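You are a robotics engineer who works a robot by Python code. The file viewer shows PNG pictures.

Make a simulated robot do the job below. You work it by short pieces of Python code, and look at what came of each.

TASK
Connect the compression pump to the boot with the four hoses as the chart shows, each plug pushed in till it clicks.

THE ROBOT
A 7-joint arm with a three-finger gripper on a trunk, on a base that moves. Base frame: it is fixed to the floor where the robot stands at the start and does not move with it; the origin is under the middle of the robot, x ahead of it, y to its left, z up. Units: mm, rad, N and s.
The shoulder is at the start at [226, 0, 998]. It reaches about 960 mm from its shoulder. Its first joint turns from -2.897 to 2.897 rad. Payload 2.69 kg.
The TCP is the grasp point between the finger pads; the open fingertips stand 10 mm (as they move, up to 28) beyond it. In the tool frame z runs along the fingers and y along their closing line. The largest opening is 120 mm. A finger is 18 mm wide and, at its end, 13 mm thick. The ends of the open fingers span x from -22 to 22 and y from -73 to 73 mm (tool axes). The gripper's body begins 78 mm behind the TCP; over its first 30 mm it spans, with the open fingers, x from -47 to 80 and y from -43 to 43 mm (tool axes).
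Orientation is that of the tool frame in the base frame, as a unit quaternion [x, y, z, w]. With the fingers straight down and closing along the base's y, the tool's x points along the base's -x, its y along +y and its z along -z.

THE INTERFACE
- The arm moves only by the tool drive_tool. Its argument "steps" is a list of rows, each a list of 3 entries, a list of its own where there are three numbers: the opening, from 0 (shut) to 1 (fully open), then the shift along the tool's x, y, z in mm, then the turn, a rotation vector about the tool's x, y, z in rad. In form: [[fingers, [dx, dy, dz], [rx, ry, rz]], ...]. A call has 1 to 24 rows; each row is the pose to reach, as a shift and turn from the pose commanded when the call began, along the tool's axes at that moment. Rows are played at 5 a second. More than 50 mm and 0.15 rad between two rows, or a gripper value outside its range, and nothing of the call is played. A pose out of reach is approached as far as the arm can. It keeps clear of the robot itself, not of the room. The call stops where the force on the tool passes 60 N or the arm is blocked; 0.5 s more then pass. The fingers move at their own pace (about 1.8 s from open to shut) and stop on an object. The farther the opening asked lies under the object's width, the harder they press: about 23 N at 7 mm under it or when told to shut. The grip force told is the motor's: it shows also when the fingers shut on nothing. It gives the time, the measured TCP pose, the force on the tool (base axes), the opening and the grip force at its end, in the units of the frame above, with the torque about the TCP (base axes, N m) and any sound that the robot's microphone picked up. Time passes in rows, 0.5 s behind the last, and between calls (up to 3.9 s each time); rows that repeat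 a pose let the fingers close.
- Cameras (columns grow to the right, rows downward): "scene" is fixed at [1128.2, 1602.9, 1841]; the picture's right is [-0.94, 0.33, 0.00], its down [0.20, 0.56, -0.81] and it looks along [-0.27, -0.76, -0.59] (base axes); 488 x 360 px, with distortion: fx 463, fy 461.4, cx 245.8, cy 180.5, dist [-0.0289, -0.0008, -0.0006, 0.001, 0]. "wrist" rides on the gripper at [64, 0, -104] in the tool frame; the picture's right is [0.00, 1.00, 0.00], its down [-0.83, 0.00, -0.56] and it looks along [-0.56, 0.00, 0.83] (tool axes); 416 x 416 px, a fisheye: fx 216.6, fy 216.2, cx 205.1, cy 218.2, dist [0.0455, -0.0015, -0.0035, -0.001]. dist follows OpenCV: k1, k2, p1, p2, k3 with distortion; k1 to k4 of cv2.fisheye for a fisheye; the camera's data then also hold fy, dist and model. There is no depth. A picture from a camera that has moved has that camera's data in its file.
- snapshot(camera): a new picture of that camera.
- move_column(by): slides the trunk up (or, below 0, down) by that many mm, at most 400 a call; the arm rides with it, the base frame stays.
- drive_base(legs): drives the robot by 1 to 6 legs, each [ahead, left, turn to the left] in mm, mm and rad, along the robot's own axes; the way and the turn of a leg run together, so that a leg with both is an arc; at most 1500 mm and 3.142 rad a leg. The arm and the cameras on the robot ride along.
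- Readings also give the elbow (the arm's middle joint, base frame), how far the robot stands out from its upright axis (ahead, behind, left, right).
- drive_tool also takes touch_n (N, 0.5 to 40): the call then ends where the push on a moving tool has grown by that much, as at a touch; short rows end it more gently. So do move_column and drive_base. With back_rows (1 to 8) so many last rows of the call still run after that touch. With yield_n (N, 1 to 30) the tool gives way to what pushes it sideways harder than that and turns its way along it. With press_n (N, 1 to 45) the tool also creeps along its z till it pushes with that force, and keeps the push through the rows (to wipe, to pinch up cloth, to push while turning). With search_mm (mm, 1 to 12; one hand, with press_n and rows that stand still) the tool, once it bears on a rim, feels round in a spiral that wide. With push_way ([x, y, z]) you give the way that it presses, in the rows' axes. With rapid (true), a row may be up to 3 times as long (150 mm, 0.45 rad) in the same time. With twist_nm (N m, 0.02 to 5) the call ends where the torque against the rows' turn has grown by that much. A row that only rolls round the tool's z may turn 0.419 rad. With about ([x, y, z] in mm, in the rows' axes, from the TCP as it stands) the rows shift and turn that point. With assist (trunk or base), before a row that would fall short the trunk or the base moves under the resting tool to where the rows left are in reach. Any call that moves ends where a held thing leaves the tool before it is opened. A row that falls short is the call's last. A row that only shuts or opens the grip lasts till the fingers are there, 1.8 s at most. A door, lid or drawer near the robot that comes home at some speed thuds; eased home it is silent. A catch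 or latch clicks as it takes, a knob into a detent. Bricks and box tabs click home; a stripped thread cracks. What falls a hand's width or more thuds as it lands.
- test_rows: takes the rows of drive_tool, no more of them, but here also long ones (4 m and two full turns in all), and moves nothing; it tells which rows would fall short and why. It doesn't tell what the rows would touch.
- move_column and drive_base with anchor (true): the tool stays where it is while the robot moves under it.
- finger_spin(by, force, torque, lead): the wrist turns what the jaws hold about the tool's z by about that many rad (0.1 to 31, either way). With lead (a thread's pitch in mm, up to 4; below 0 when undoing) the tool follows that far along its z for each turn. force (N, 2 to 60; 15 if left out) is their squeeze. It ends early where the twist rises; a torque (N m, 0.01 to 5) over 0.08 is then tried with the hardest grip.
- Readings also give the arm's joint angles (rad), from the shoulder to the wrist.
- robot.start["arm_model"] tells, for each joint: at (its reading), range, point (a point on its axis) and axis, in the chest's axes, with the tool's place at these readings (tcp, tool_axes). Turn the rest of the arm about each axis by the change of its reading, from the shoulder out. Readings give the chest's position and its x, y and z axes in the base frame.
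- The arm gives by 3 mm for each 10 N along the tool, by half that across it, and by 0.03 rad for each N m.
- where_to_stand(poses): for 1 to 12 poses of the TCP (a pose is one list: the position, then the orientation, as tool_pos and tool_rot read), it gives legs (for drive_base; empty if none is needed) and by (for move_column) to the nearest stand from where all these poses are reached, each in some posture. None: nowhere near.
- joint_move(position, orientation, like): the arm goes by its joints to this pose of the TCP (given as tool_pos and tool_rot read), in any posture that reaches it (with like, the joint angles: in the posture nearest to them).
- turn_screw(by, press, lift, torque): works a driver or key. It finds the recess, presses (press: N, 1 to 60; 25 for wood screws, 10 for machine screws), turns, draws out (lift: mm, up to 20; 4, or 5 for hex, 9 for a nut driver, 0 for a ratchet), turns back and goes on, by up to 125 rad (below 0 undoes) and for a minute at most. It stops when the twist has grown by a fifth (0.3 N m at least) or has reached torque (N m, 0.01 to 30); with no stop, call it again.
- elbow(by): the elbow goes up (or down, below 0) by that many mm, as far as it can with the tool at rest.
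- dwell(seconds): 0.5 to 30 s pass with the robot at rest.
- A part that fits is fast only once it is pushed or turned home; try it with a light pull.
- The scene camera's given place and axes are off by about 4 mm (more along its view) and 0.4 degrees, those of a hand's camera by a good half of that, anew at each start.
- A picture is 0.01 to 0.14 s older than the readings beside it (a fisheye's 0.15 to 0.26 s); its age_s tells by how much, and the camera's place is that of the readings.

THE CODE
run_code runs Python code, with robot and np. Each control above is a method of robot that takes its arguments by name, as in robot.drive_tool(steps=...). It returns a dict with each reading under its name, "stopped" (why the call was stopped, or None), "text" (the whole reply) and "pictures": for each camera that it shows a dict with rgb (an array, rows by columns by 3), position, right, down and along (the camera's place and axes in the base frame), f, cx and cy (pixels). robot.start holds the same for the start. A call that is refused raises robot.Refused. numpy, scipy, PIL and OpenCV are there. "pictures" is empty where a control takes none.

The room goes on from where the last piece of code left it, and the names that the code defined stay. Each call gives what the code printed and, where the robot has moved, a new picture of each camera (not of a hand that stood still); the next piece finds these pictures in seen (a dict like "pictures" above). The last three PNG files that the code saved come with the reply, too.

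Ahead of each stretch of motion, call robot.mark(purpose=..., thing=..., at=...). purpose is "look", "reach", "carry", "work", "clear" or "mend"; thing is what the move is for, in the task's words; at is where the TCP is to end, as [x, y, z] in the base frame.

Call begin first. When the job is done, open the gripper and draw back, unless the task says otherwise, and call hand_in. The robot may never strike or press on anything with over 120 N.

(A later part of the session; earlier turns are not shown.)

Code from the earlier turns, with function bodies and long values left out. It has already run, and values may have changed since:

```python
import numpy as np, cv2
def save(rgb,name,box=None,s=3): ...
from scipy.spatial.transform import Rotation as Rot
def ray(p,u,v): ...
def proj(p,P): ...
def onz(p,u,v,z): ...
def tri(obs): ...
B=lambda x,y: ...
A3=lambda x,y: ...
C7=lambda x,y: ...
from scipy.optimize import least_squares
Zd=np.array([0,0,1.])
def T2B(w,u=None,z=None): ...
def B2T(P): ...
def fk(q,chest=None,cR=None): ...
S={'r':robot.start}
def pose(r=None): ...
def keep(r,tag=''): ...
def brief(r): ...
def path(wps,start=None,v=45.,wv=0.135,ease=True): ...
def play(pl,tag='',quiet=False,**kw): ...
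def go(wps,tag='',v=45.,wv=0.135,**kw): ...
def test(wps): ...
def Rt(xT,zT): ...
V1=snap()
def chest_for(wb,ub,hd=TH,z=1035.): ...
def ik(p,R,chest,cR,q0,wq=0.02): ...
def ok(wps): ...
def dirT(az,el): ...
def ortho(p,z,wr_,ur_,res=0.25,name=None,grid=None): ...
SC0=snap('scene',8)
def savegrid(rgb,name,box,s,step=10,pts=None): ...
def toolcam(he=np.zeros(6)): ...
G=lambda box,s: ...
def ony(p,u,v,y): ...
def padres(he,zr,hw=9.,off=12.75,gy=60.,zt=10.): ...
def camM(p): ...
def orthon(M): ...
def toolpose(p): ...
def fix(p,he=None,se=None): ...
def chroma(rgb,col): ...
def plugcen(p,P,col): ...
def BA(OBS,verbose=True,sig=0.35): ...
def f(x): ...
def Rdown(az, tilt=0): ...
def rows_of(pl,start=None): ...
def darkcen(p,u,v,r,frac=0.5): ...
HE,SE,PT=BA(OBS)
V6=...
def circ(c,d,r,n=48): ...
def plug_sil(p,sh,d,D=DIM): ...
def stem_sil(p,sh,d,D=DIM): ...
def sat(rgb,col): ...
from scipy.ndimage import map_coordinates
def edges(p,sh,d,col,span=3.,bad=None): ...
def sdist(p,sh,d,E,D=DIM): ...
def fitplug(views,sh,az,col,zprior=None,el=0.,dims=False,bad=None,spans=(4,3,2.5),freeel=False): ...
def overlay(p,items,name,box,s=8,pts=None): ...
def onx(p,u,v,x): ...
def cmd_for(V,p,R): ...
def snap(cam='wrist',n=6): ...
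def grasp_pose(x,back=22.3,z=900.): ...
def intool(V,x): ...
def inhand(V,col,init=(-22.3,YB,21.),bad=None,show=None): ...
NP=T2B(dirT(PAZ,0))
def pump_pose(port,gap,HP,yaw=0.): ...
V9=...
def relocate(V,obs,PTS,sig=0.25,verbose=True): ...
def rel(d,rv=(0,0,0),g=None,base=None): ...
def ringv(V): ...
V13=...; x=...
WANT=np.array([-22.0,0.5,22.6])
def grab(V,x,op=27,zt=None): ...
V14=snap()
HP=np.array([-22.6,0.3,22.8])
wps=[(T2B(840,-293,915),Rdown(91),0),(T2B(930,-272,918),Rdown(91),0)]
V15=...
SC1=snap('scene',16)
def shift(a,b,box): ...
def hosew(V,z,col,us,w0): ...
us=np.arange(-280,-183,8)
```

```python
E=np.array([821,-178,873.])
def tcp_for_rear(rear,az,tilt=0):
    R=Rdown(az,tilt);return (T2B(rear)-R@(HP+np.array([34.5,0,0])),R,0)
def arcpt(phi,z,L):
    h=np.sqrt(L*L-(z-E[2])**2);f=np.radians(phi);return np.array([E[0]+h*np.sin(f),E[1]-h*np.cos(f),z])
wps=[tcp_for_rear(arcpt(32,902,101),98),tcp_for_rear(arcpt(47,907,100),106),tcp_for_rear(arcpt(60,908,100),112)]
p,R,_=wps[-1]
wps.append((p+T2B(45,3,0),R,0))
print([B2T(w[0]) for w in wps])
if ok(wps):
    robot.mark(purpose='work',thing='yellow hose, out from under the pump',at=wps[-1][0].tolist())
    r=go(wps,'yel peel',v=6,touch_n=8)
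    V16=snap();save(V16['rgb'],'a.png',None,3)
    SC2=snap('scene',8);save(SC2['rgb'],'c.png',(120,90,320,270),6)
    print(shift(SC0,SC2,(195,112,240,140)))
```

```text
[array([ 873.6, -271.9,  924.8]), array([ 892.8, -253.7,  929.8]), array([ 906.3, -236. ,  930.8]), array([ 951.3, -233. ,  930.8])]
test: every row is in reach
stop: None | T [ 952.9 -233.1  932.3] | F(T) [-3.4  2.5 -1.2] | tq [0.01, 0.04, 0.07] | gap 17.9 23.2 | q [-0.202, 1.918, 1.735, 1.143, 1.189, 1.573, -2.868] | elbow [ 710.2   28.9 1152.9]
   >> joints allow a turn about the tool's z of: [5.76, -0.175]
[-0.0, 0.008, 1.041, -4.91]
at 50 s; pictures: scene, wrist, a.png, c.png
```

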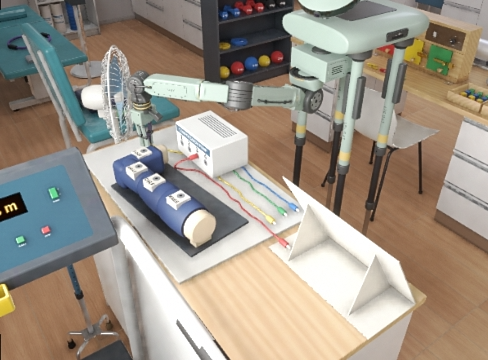

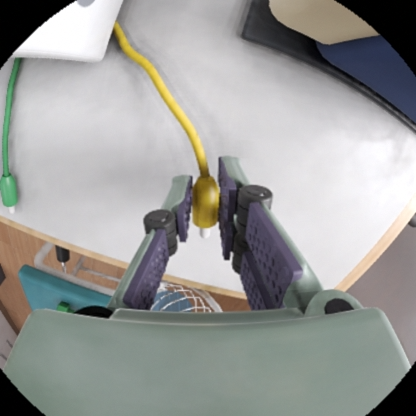

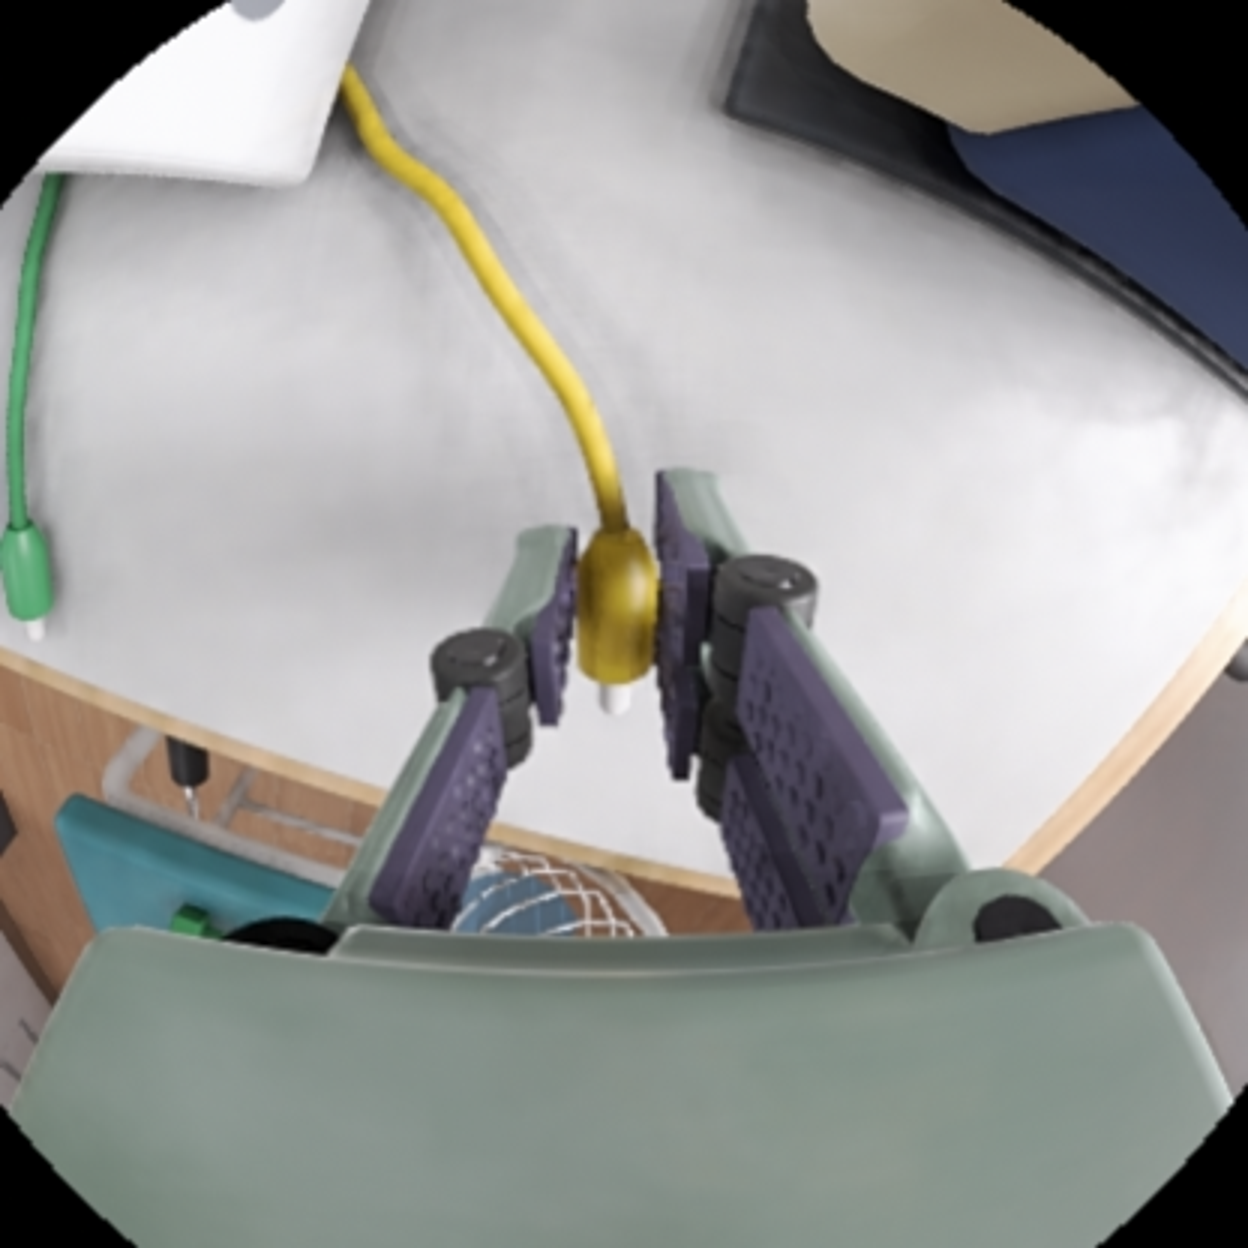

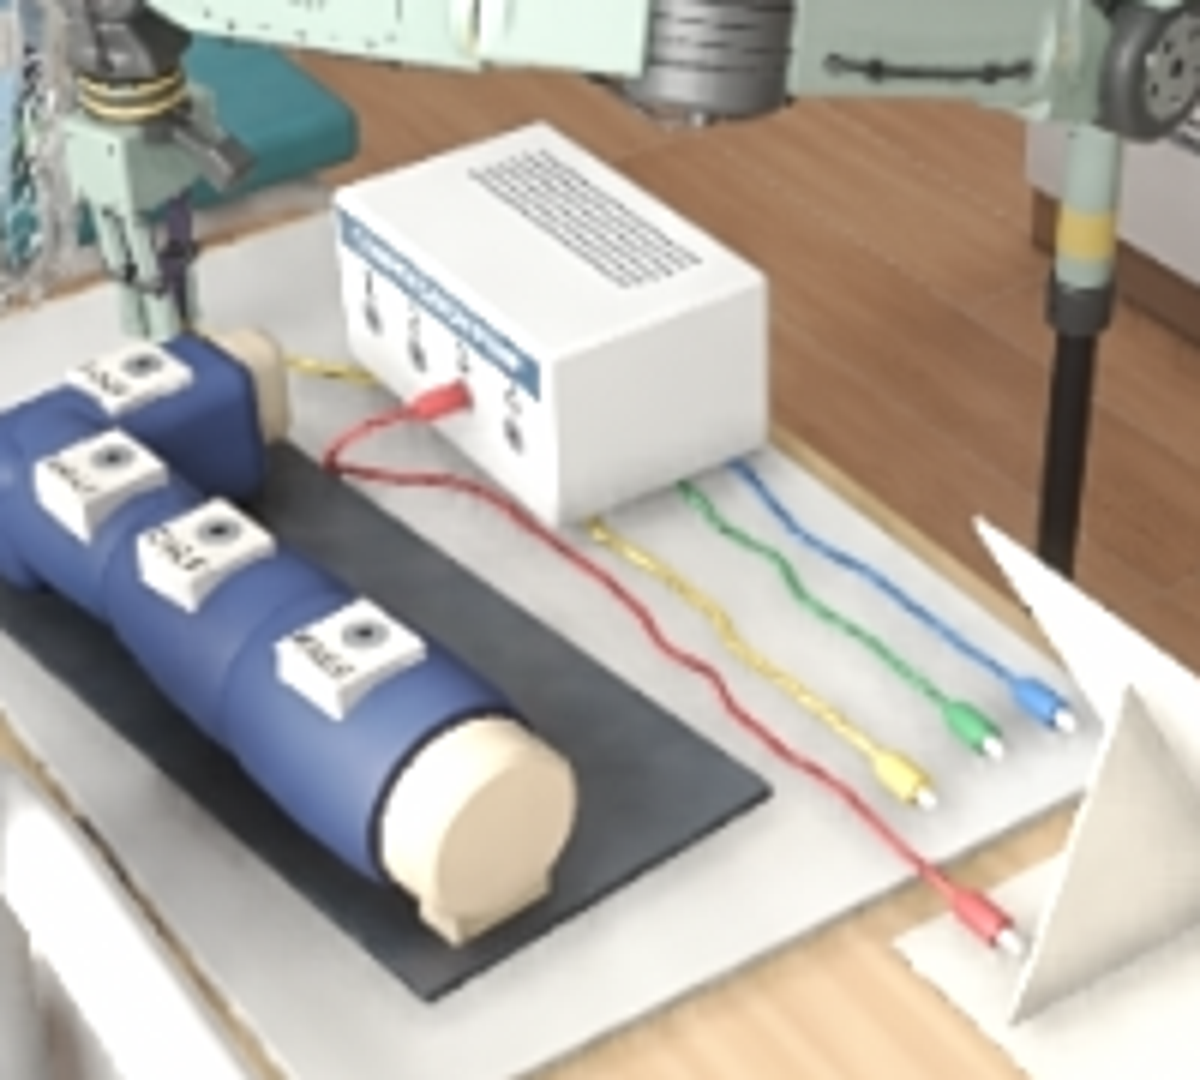

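```python
SC2=snap('scene',24)
for n,b in [('slots',(195,112,240,140)),('top far edge',(180,106,215,122)),('right edge',(235,128,254,165)),('banner L',(174,122,190,140)),('banner R',(192,138,212,155)),('port1',(178,134,187,147)),('port4',(200,155,212,168)),('boot',(160,185,220,245))]:
    print(n,shift(SC0,SC2,b),shift(SC1,SC2,b))
A=SC0['rgb'];Bq=SC2['rgb'];g=A[100:200,150:270].mean()/Bq[100:200,150:270].mean()
save(np.clip(128+10*(Bq*g-A),0,255),'a.png',(150,100,270,200),10)
F=fix(V16);print(B2T(onz(F,*A3(345,75),873)),B2T(onz(F,*A3(380,150),875)))
H=inhand(V16,'yel',init=(-22.6,.3,22.8))
```

```text
slots [0.001, 0.011, 1.042, -4.98] [-0.001, 0.002, 0.984, 1.628]
top far edge [-0.001, 0.002, 1.065, -9.351] [-0.002, -0.009, 1.008, -1.646]
right edge [-0.001, 0.008, 0.993, 2.354] [0.0, 0.001, 1.001, -0.085]
banner L [0.0, -0.019, 0.98, 6.039] [0.0, -0.001, 0.971, 5.243]
banner R [0.0, -0.009, 1.001, 1.403] [-0.002, -0.019, 0.996, 1.447]
port1 [-0.002, -0.012, 0.985, 4.09] [0.0, -0.004, 0.99, 2.71]
port4 [-0.001, -0.003, 0.95, 13.2] [-0.003, -0.007, 0.987, 3.294]
boot [0.0, 0.001, 0.998, 0.351] [0.0, -0.0, 1.002, -0.195]
[ 850.  -149.6  873. ] [ 866.  -166.2  875. ]
in hand [-23.73, 0.36, 25.32] yaw,pitch deg [-1.9, 7.2] 142 0.16
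at 50 s; pictures: a.png
```

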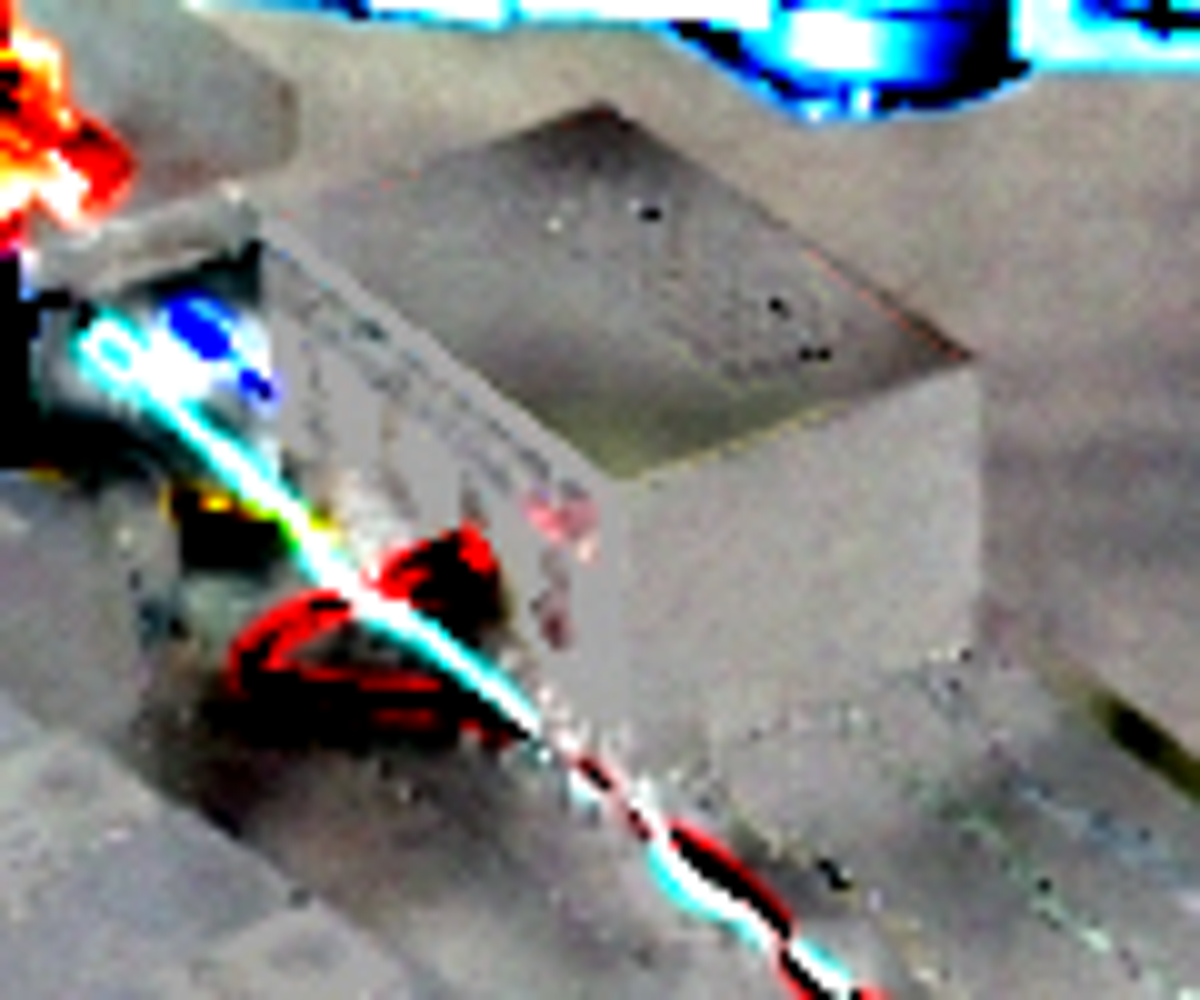

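```python
from scipy.ndimage import median_filter
def hp(a,b):
    d=(b['rgb']*a['rgb'].mean()/b['rgb'].mean()-a['rgb']).mean(2);return d-median_filter(d,7)
save(np.clip(128+14*hp(SC0,SC2),0,255),'a.png',None,3)
save(np.clip(128+14*np.hstack([hp(SC0,SC1)[100:190,165:260],hp(SC1,SC2)[100:190,165:260]]),0,255),'b.png',None,7)
```

```text
at 50 s; pictures: a.png, b.png
```

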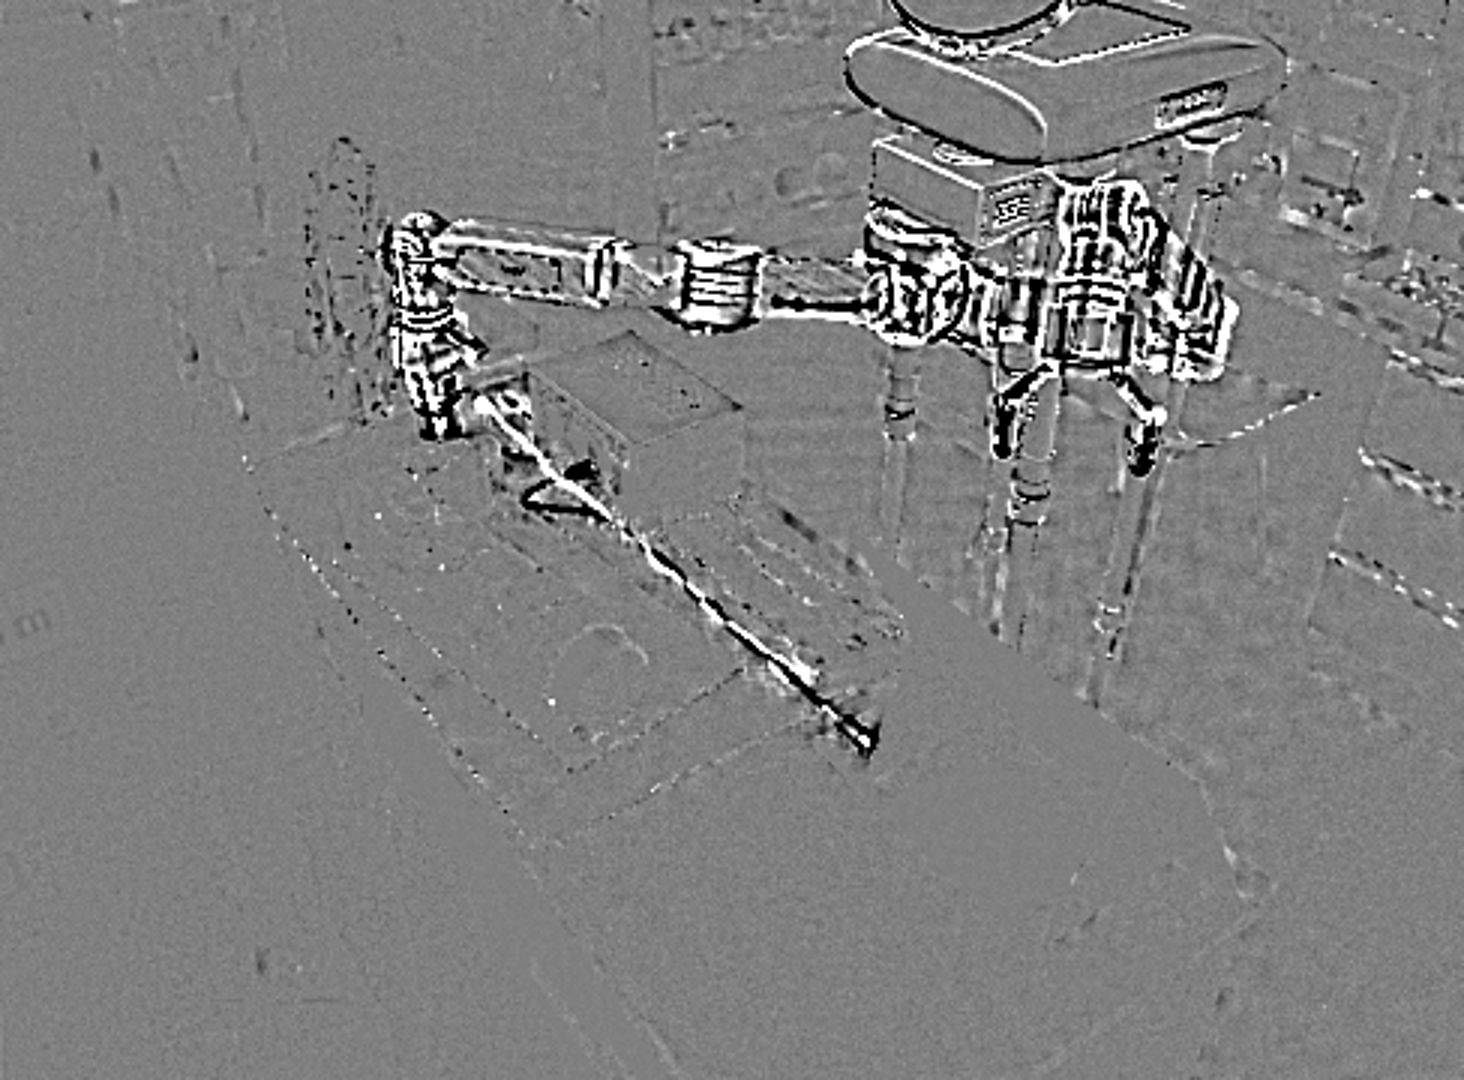

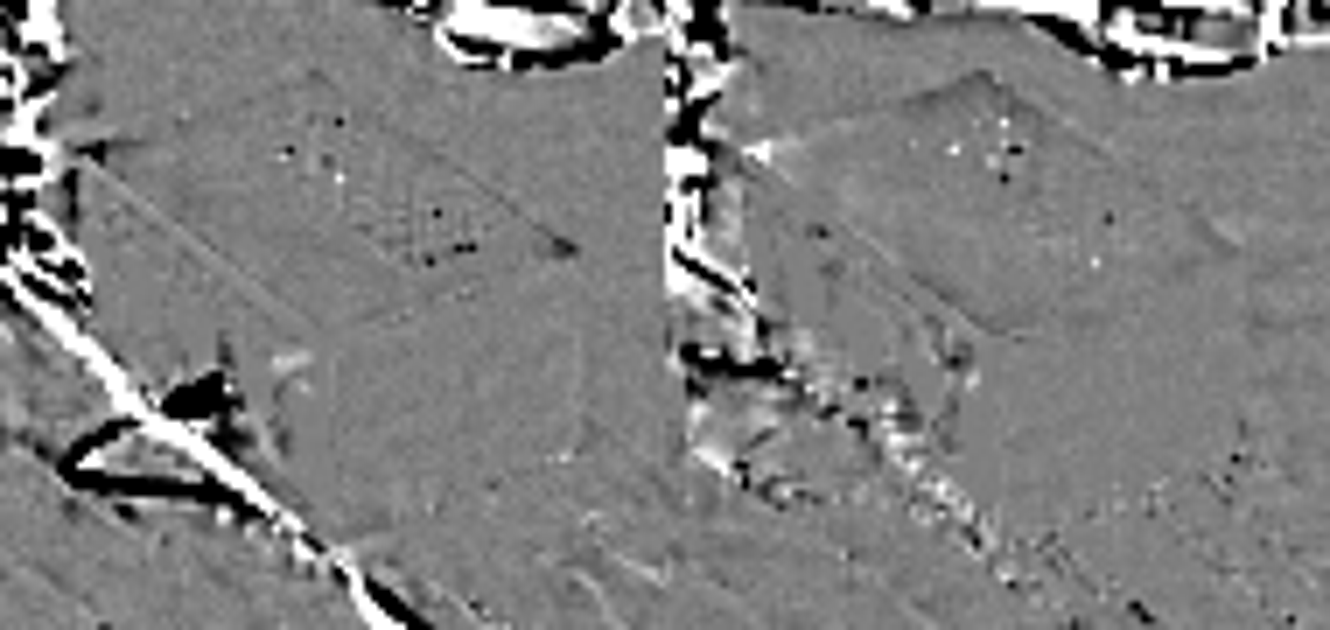

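```python
p,R=S['cmd']
R2=Rot.from_rotvec(T2B(0,-1,0)*np.radians(8)).as_matrix()@Rdown(112)
print(B2T(R2[:,2])*100)
wps=[(T2B(1020,-216,944),R2,0)]
if ok(wps):
    r=go(wps,'yel peel2',v=6,touch_n=6)
    V17=snap();save(V17['rgb'],'a.png',None,3)
    SC3=snap('scene',8);save(SC3['rgb'],'c.png',(120,90,320,270),6)
    print(shift(SC0,SC3,(195,112,240,140)))
```

```text
[ 13.9   0.  -99. ]
test: every row is in reach
stop: None | T [1019.2 -214.5  945.4] | F(T) [-4.3  4.4 -1.8] | tq [0.07, 0.11, 0.08] | gap 17.9 23.3 | q [-0.14, 1.909, 1.772, 0.937, 1.278, 1.525, -2.73] | elbow [ 709.    10.1 1149.7]
   >> joints allow a turn about the tool's z of: [5.76, -0.175]
[0.0, 0.019, 1.026, -2.173]
at 55 s; pictures: scene, wrist, a.png, c.png
```

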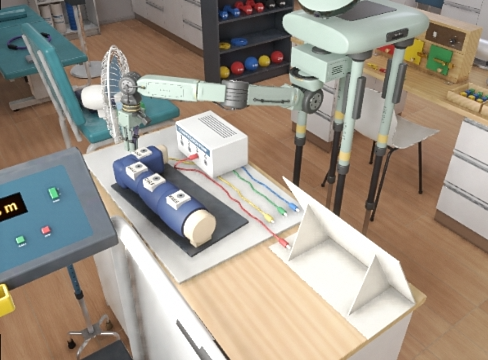

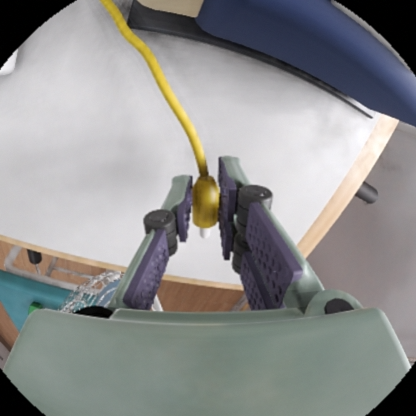

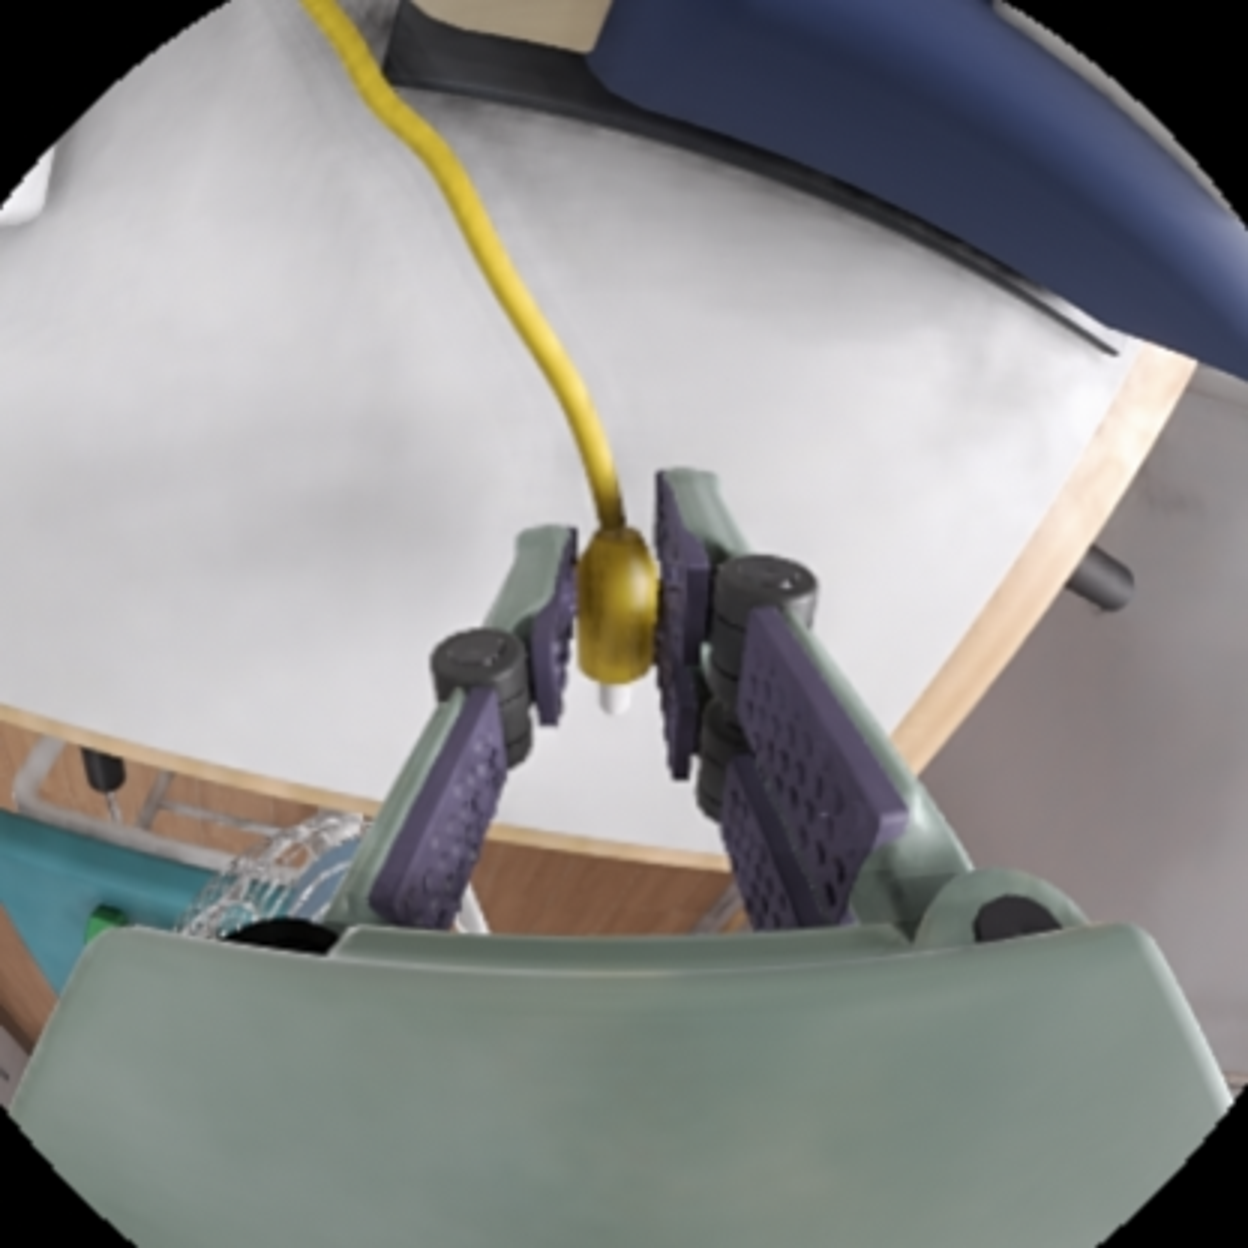

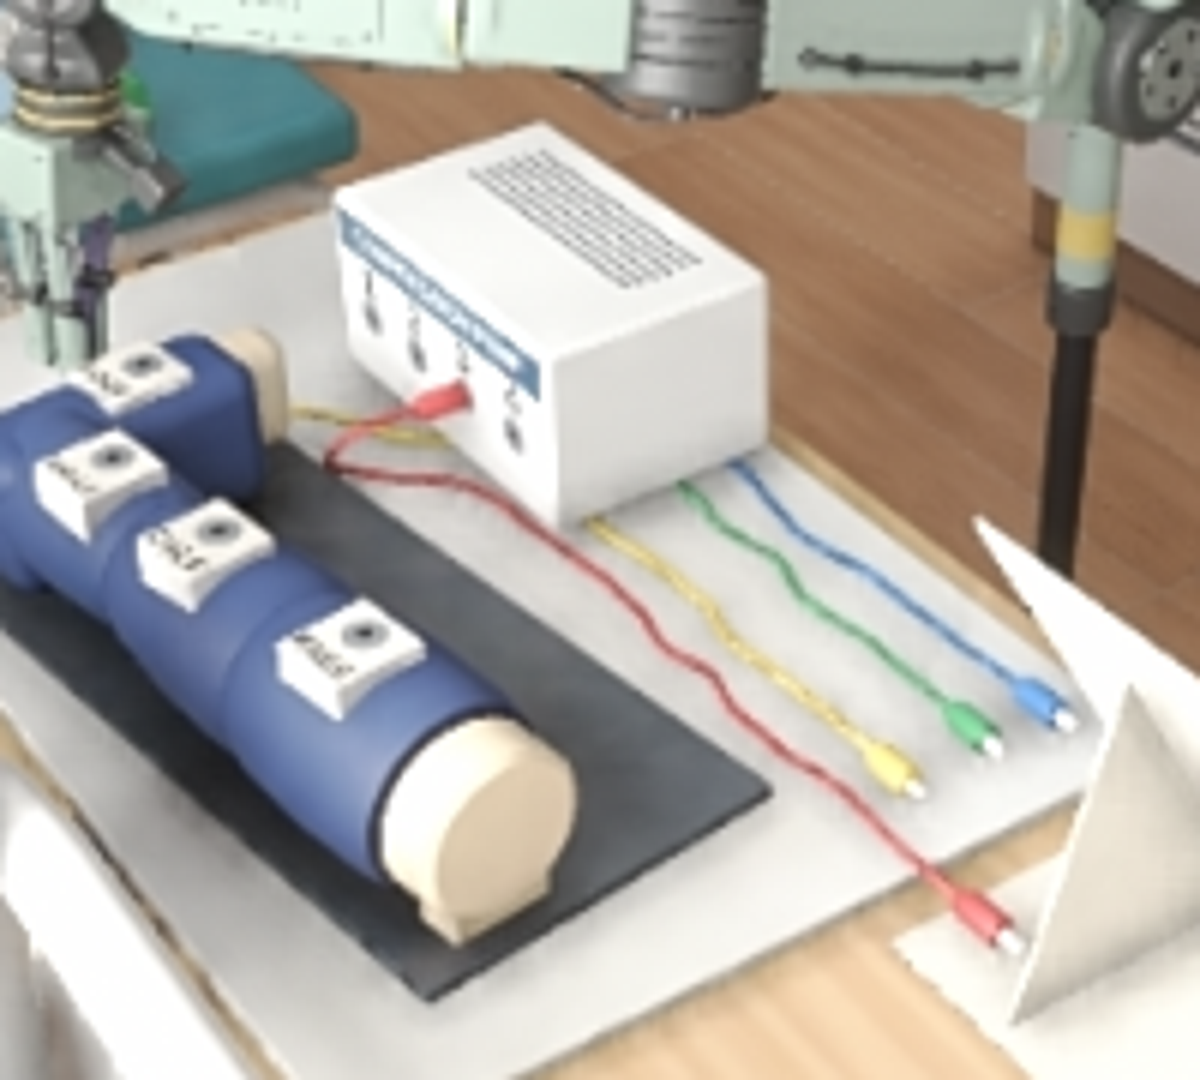

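```python
PP={n:PT[n].copy() for n in ('P1','P2','P3','P4')}
pp,Rp=pump_pose(PP['P1'],13+11,HP)
wps=[(T2B(965,-208,962),Rdown(72),0),(T2B(915,-172,962),Rdown(28),0),(pp,Rp,0),(pp,Rp,0)]
def portlook(col,name,ports,HP):
    V=snap(n=8);F=fix(V);ob={}
    for n in ports:
        uv=proj(F,PP[n])[0];ob[n]=darkcen(V,*darkcen(V,*uv,8),6)
    t,R=relocate(V,ob,PP)
    q=R.T@(PP[name]-t);print('port in tool',np.round(q,2).tolist(),'normal',np.round(np.degrees(R.T@NP)[1:],1).tolist())
    H=inhand(V,col,init=tuple(HP))
    tc=toolcam(HE)
    overlay(V,[plug_sil(tc,HP,np.array([-1.,0,0]))[0],stem_sil(tc,HP,np.array([-1.,0,0]))],'b.png',(160,140,250,270),9,pts=[ob[name]])
    im=savegrid(V['rgb'],'a.png',(0,0,416,416),3,0,list(ob.values()))
    return V,q,H
if ok(wps):
    robot.mark(purpose='carry',thing='yellow hose plug to pump port 1',at=pump_pose(PP['P1'],0,HP)[0].tolist())
    r=go(wps,'yel pre',v=30)
    V18,q,H=portlook('yel','P1',['P1','P4'],HP)
    save(snap('scene')['rgb'],'c.png',(120,90,320,270),6)
```

```text
test: every row is in reach
stop: None | T [ 897.4 -139.8  949.7] | F(T) [-0.6 -1.4  0. ] | tq [-0.07, 0.01, -0.03] | gap 17.9 23.0 | q [-0.545, 1.876, 1.504, 1.527, 1.269, 1.646, -1.021] | elbow [ 675.6  143.3 1145.4]
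   >> joints allow a turn about the tool's z of: [4.014, -2.094]
reloc [-0.31, -1.02, -0.19] [0.4, 0.1, 1.1] [0.03, -0.07, 0.03, 0.09]
port in tool [-45.36, -1.91, 24.63] normal [0.1, 0.2]
in hand [-24.95, 0.44, 26.02] yaw,pitch deg [-0.4, 1.5] 144 0.16
at 59 s; pictures: scene, wrist, b.png, a.png, c.png
```

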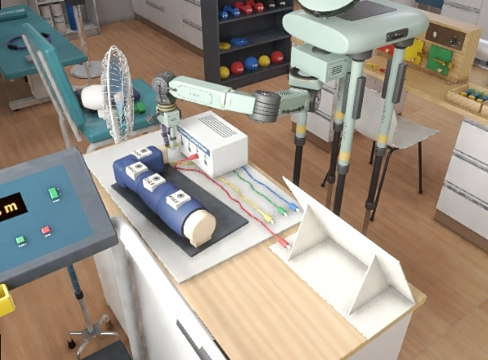

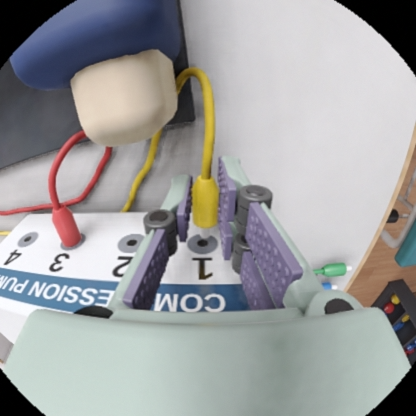

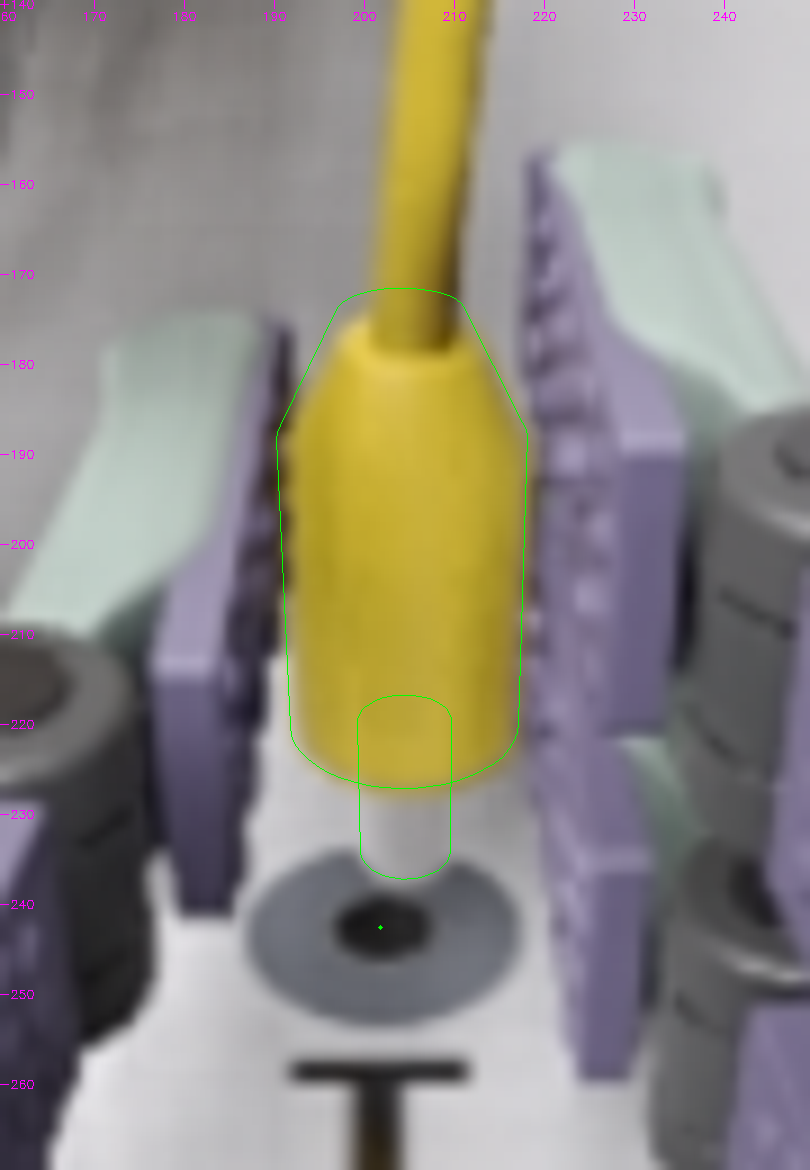

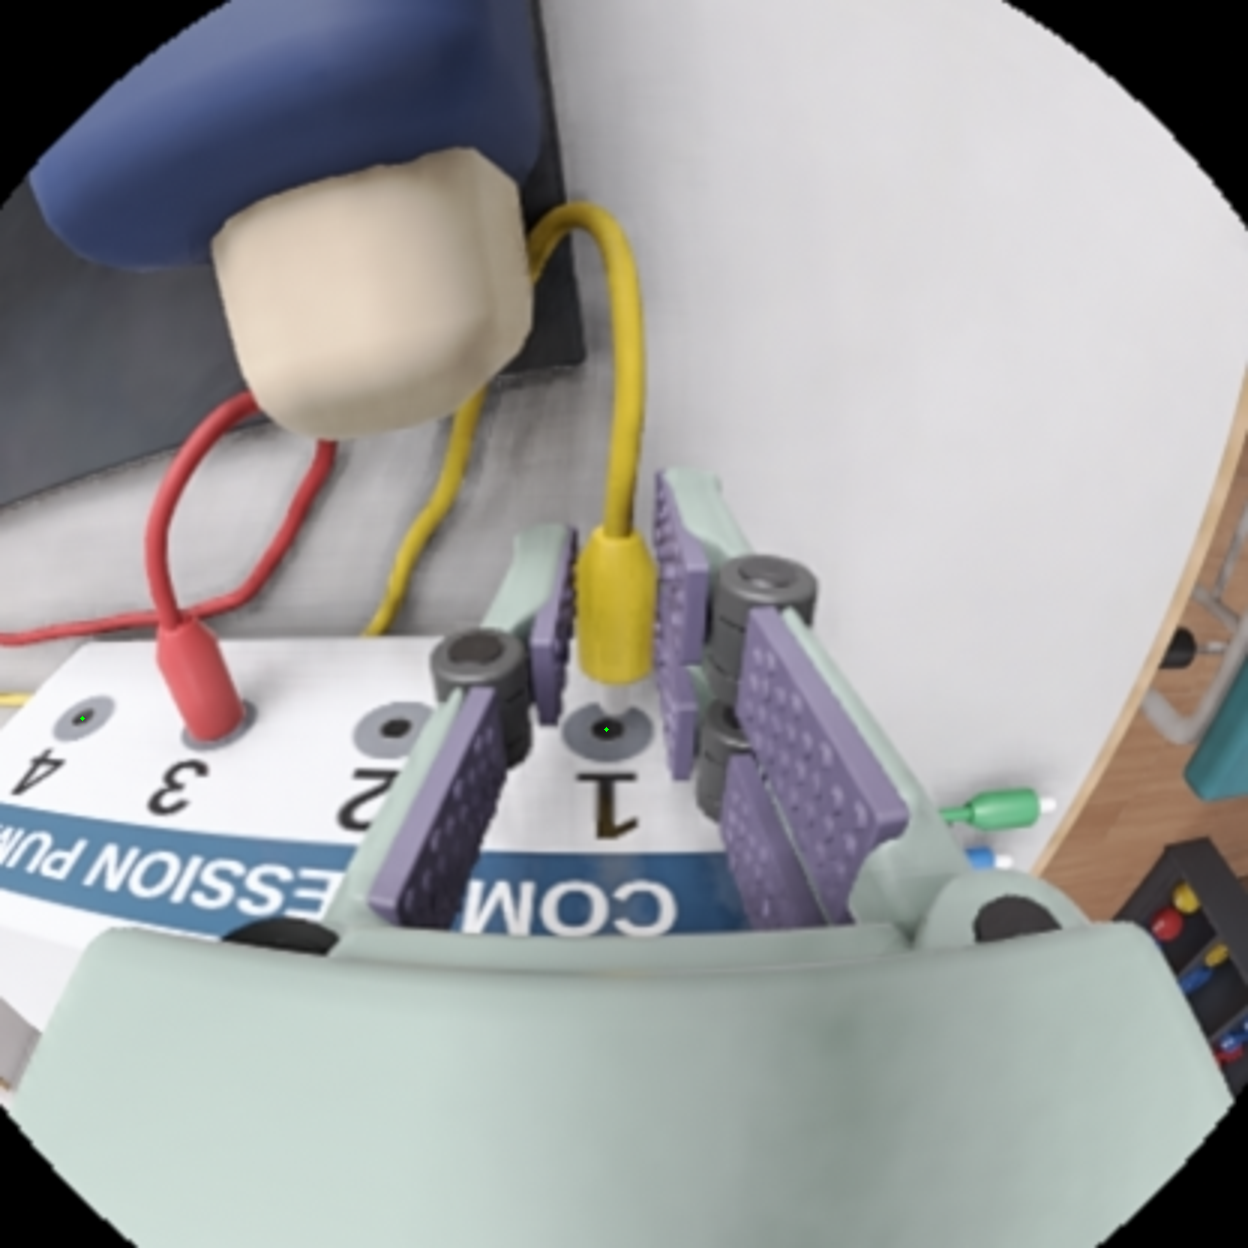

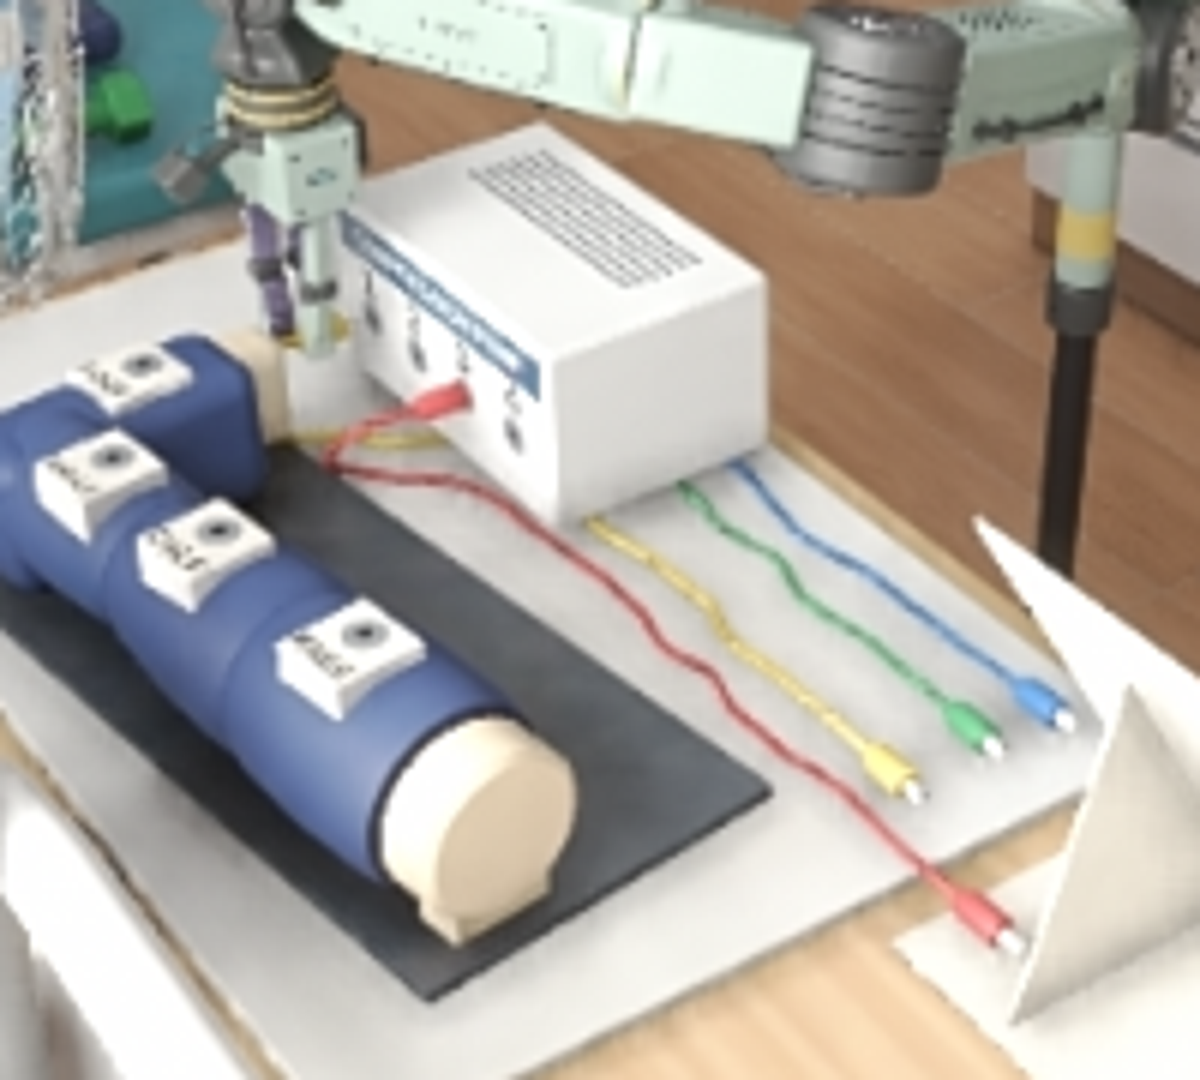

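```python
def heard(r): return [l for l in r['text'].split('\n') if l.startswith('heard')]
def Fx(r): return float(np.array(r['contact_force'])@pose(r)[1][:,0])
def insert(V,q,HP,rv=(0,0,0),over=4.5):
    gap=HP[0]-q[0];dy,dz=q[1]-HP[1],q[2]-HP[2];print('gap',round(gap,1),'dy,dz',round(dy,1),round(dz,1))
    c0=S['cmd'];t0=toolpose(V)[0]
    xs=np.r_[np.linspace(0,gap-14,4)[1:],np.arange(gap-12,gap-5.9,2)]
    fr=np.minimum(1,np.arange(1,len(xs)+1)/2)
    r=play([rel([-x,dy*f,dz*f],np.array(rv)*f) for x,f in zip(xs,fr)],'feed',touch_n=6)
    Vb=snap(n=3);d=c0[1].T@(toolpose(Vb)[0]-t0);print('moved',d,'Fx',round(Fx(r),1))
    if r['stopped'] or -d[0]<gap-10 or abs(Fx(r))>4:
        save(Vb['rgb'],'b.png',(140,150,280,290),8);return False
    r=play([rel([-x,0,0]) for x in np.arange(2,6+over+.1,1.7)],'home',touch_n=25)
    Vb=snap(n=3);d=c0[1].T@(toolpose(Vb)[0]-t0);print('moved',d,'Fx',round(Fx(r),1))
    save(Vb['rgb'],'b.png',(140,150,280,290),8)
    if not any('snap' in h or 'click' in h for h in heard(r)): return False
    back=(0 if r['stopped'] else max(Fx(r),0)/2.6)+2.2
    r=play([rel([back/2,0,0]),rel([back,0,0]),rel([back,0,0]),rel([back,0,0])],'pull')
    Vb=snap(n=3);d=c0[1].T@(toolpose(Vb)[0]-t0);print('pulled',d,'Fx',round(Fx(r),1))
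    save(Vb['rgb'],'b.png',(140,150,280,290),8)
    return True
HP=np.array([-22.8,0.4,23.0])
robot.mark(purpose='work',thing='yellow hose plug into pump port 1',at=pump_pose(PP['P1'],0,HP)[0].tolist())
print(insert(V18,q,HP))
```

```text
gap 22.6 dy,dz -2.3 1.6
stop: stopped in row 7: the force on the tool changed by as much as was asked; the commanded pose now lies on the row's line, as far along as the tool got | T [ 885.1 -137.7  949.7] | F(T) [-2.5 -0.7 -0.1] | tq [-0.02, 0.05, -0.05] | gap 17.9 23.1 | q [-0.576, 1.88, 1.492, 1.585, 1.26, 1.634, -1.051] | elbow [ 673.6  155.2 1149.2]
   >> joints allow a turn about the tool's z of: [4.014, -2.094]
   >> stopped in row 7: the force on the tool changed by as much as was asked; the commanded pose now lies on the row's line, as far along as the tool got
moved [-13.1  -1.    1. ] Fx -2.5
False
at 61 s; pictures: scene, wrist, b.png
```

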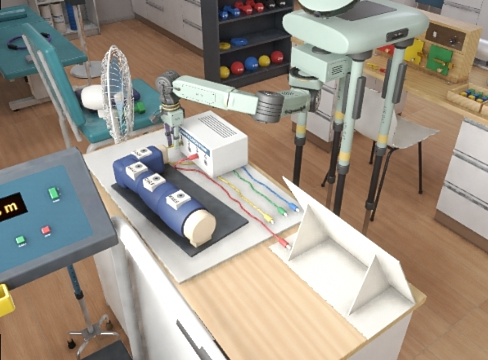

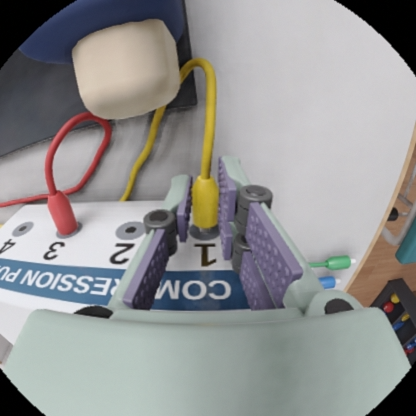

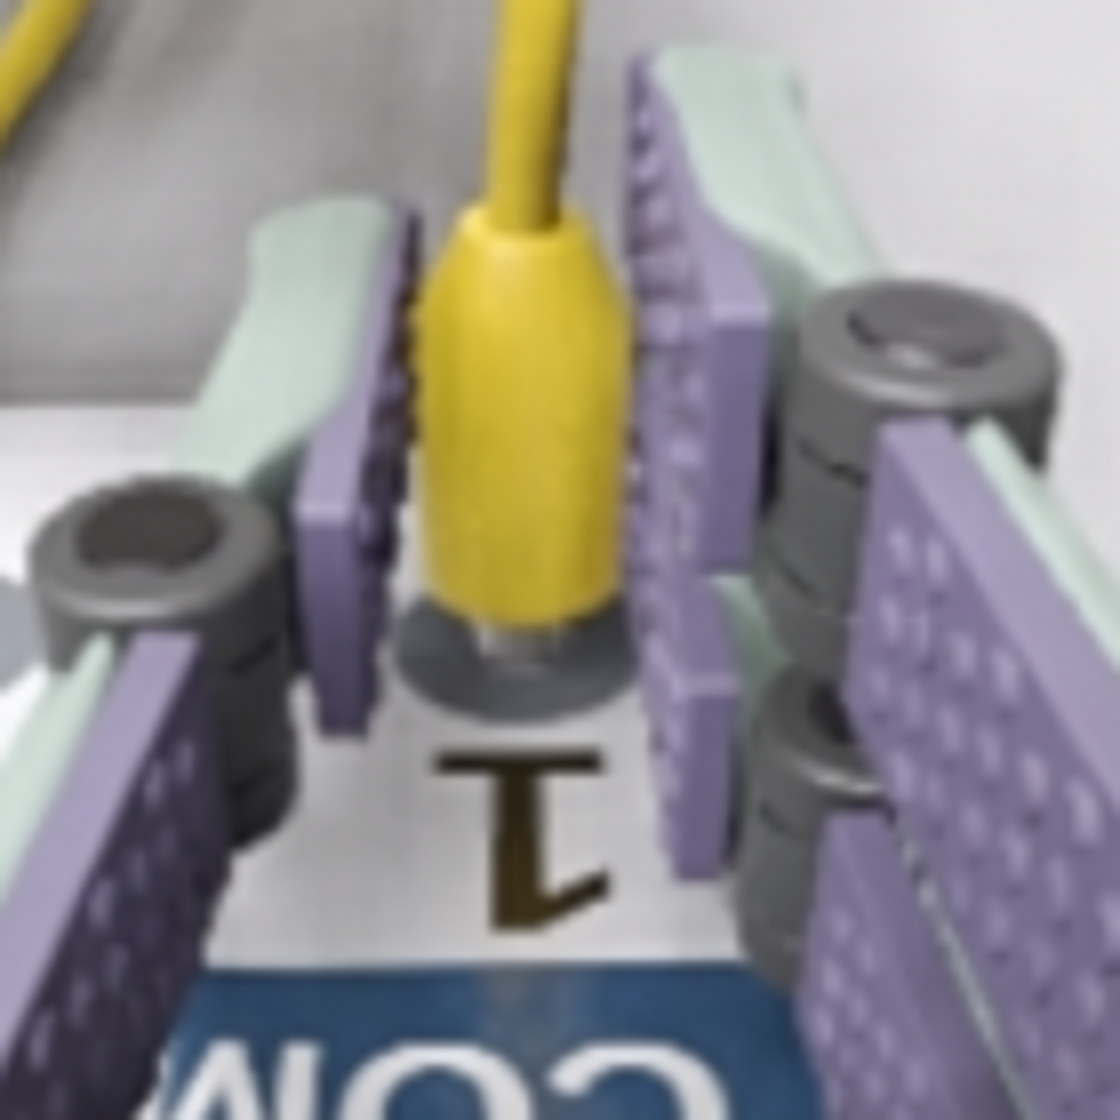

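```python
def home(V,left,over=4.5):
    c0=S['cmd'];t0=toolpose(V)[0];n=int(np.ceil((left+over)/2.0))
    r=play([rel([-x,0,0]) for x in np.linspace(0,left+over,n+1)[1:]],'home',touch_n=25)
    Vb=snap(n=3);d=c0[1].T@(toolpose(Vb)[0]-t0);print('moved',d,'Fx',round(Fx(r),1))
    save(Vb['rgb'],'b.png',(140,150,280,290),8)
    if not any('snap' in h or 'click' in h for h in heard(r)): return False
    back=(0 if r['stopped'] else max(Fx(r),0)/2.6)+2.5
    r=play([rel([back/2,0,0]),rel([back,0,0]),rel([back,0,0]),rel([back,0,0])],'pull')
    Vb=snap(n=3);d=c0[1].T@(toolpose(Vb)[0]-t0);print('pulled',d,'Fx',round(Fx(r),1))
    save(Vb['rgb'],'c.png',(140,150,280,290),8)
    return True
print(home(V18,9.5))
```

```text
stop: None | T [ 875.6 -138.   949.4] | F(T) [15.5 -4.5  2. ] | tq [-0.09, -0.2, 0.08] | gap 17.9 22.9 | q [-0.597, 1.885, 1.482, 1.628, 1.258, 1.623, -1.075] | elbow [ 665.   159.7 1147.3]
   >> joints allow a turn about the tool's z of: [4.014, -1.92]
   >> heard: snap
moved [-21.2  -1.4   1.1] Fx 15.4
stop: None | T [ 878.7 -138.1  947.9] | F(T) [-4.2 -2.9 -1.6] | tq [-0.09, 0.05, 0.09] | gap 17.9 23.2 | q [-0.586, 1.881, 1.489, 1.607, 1.251, 1.634, -1.059] | elbow [ 668.6  156.7 1149.3]
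   >> mean force: [-3.3, -3.1, -1.24]
   >> joints allow a turn about the tool's z of: [4.014, -1.92]
pulled [-19.9  -1.1   0.4] Fx -4.3
True
at 63 s; pictures: scene, wrist, b.png, c.png
```

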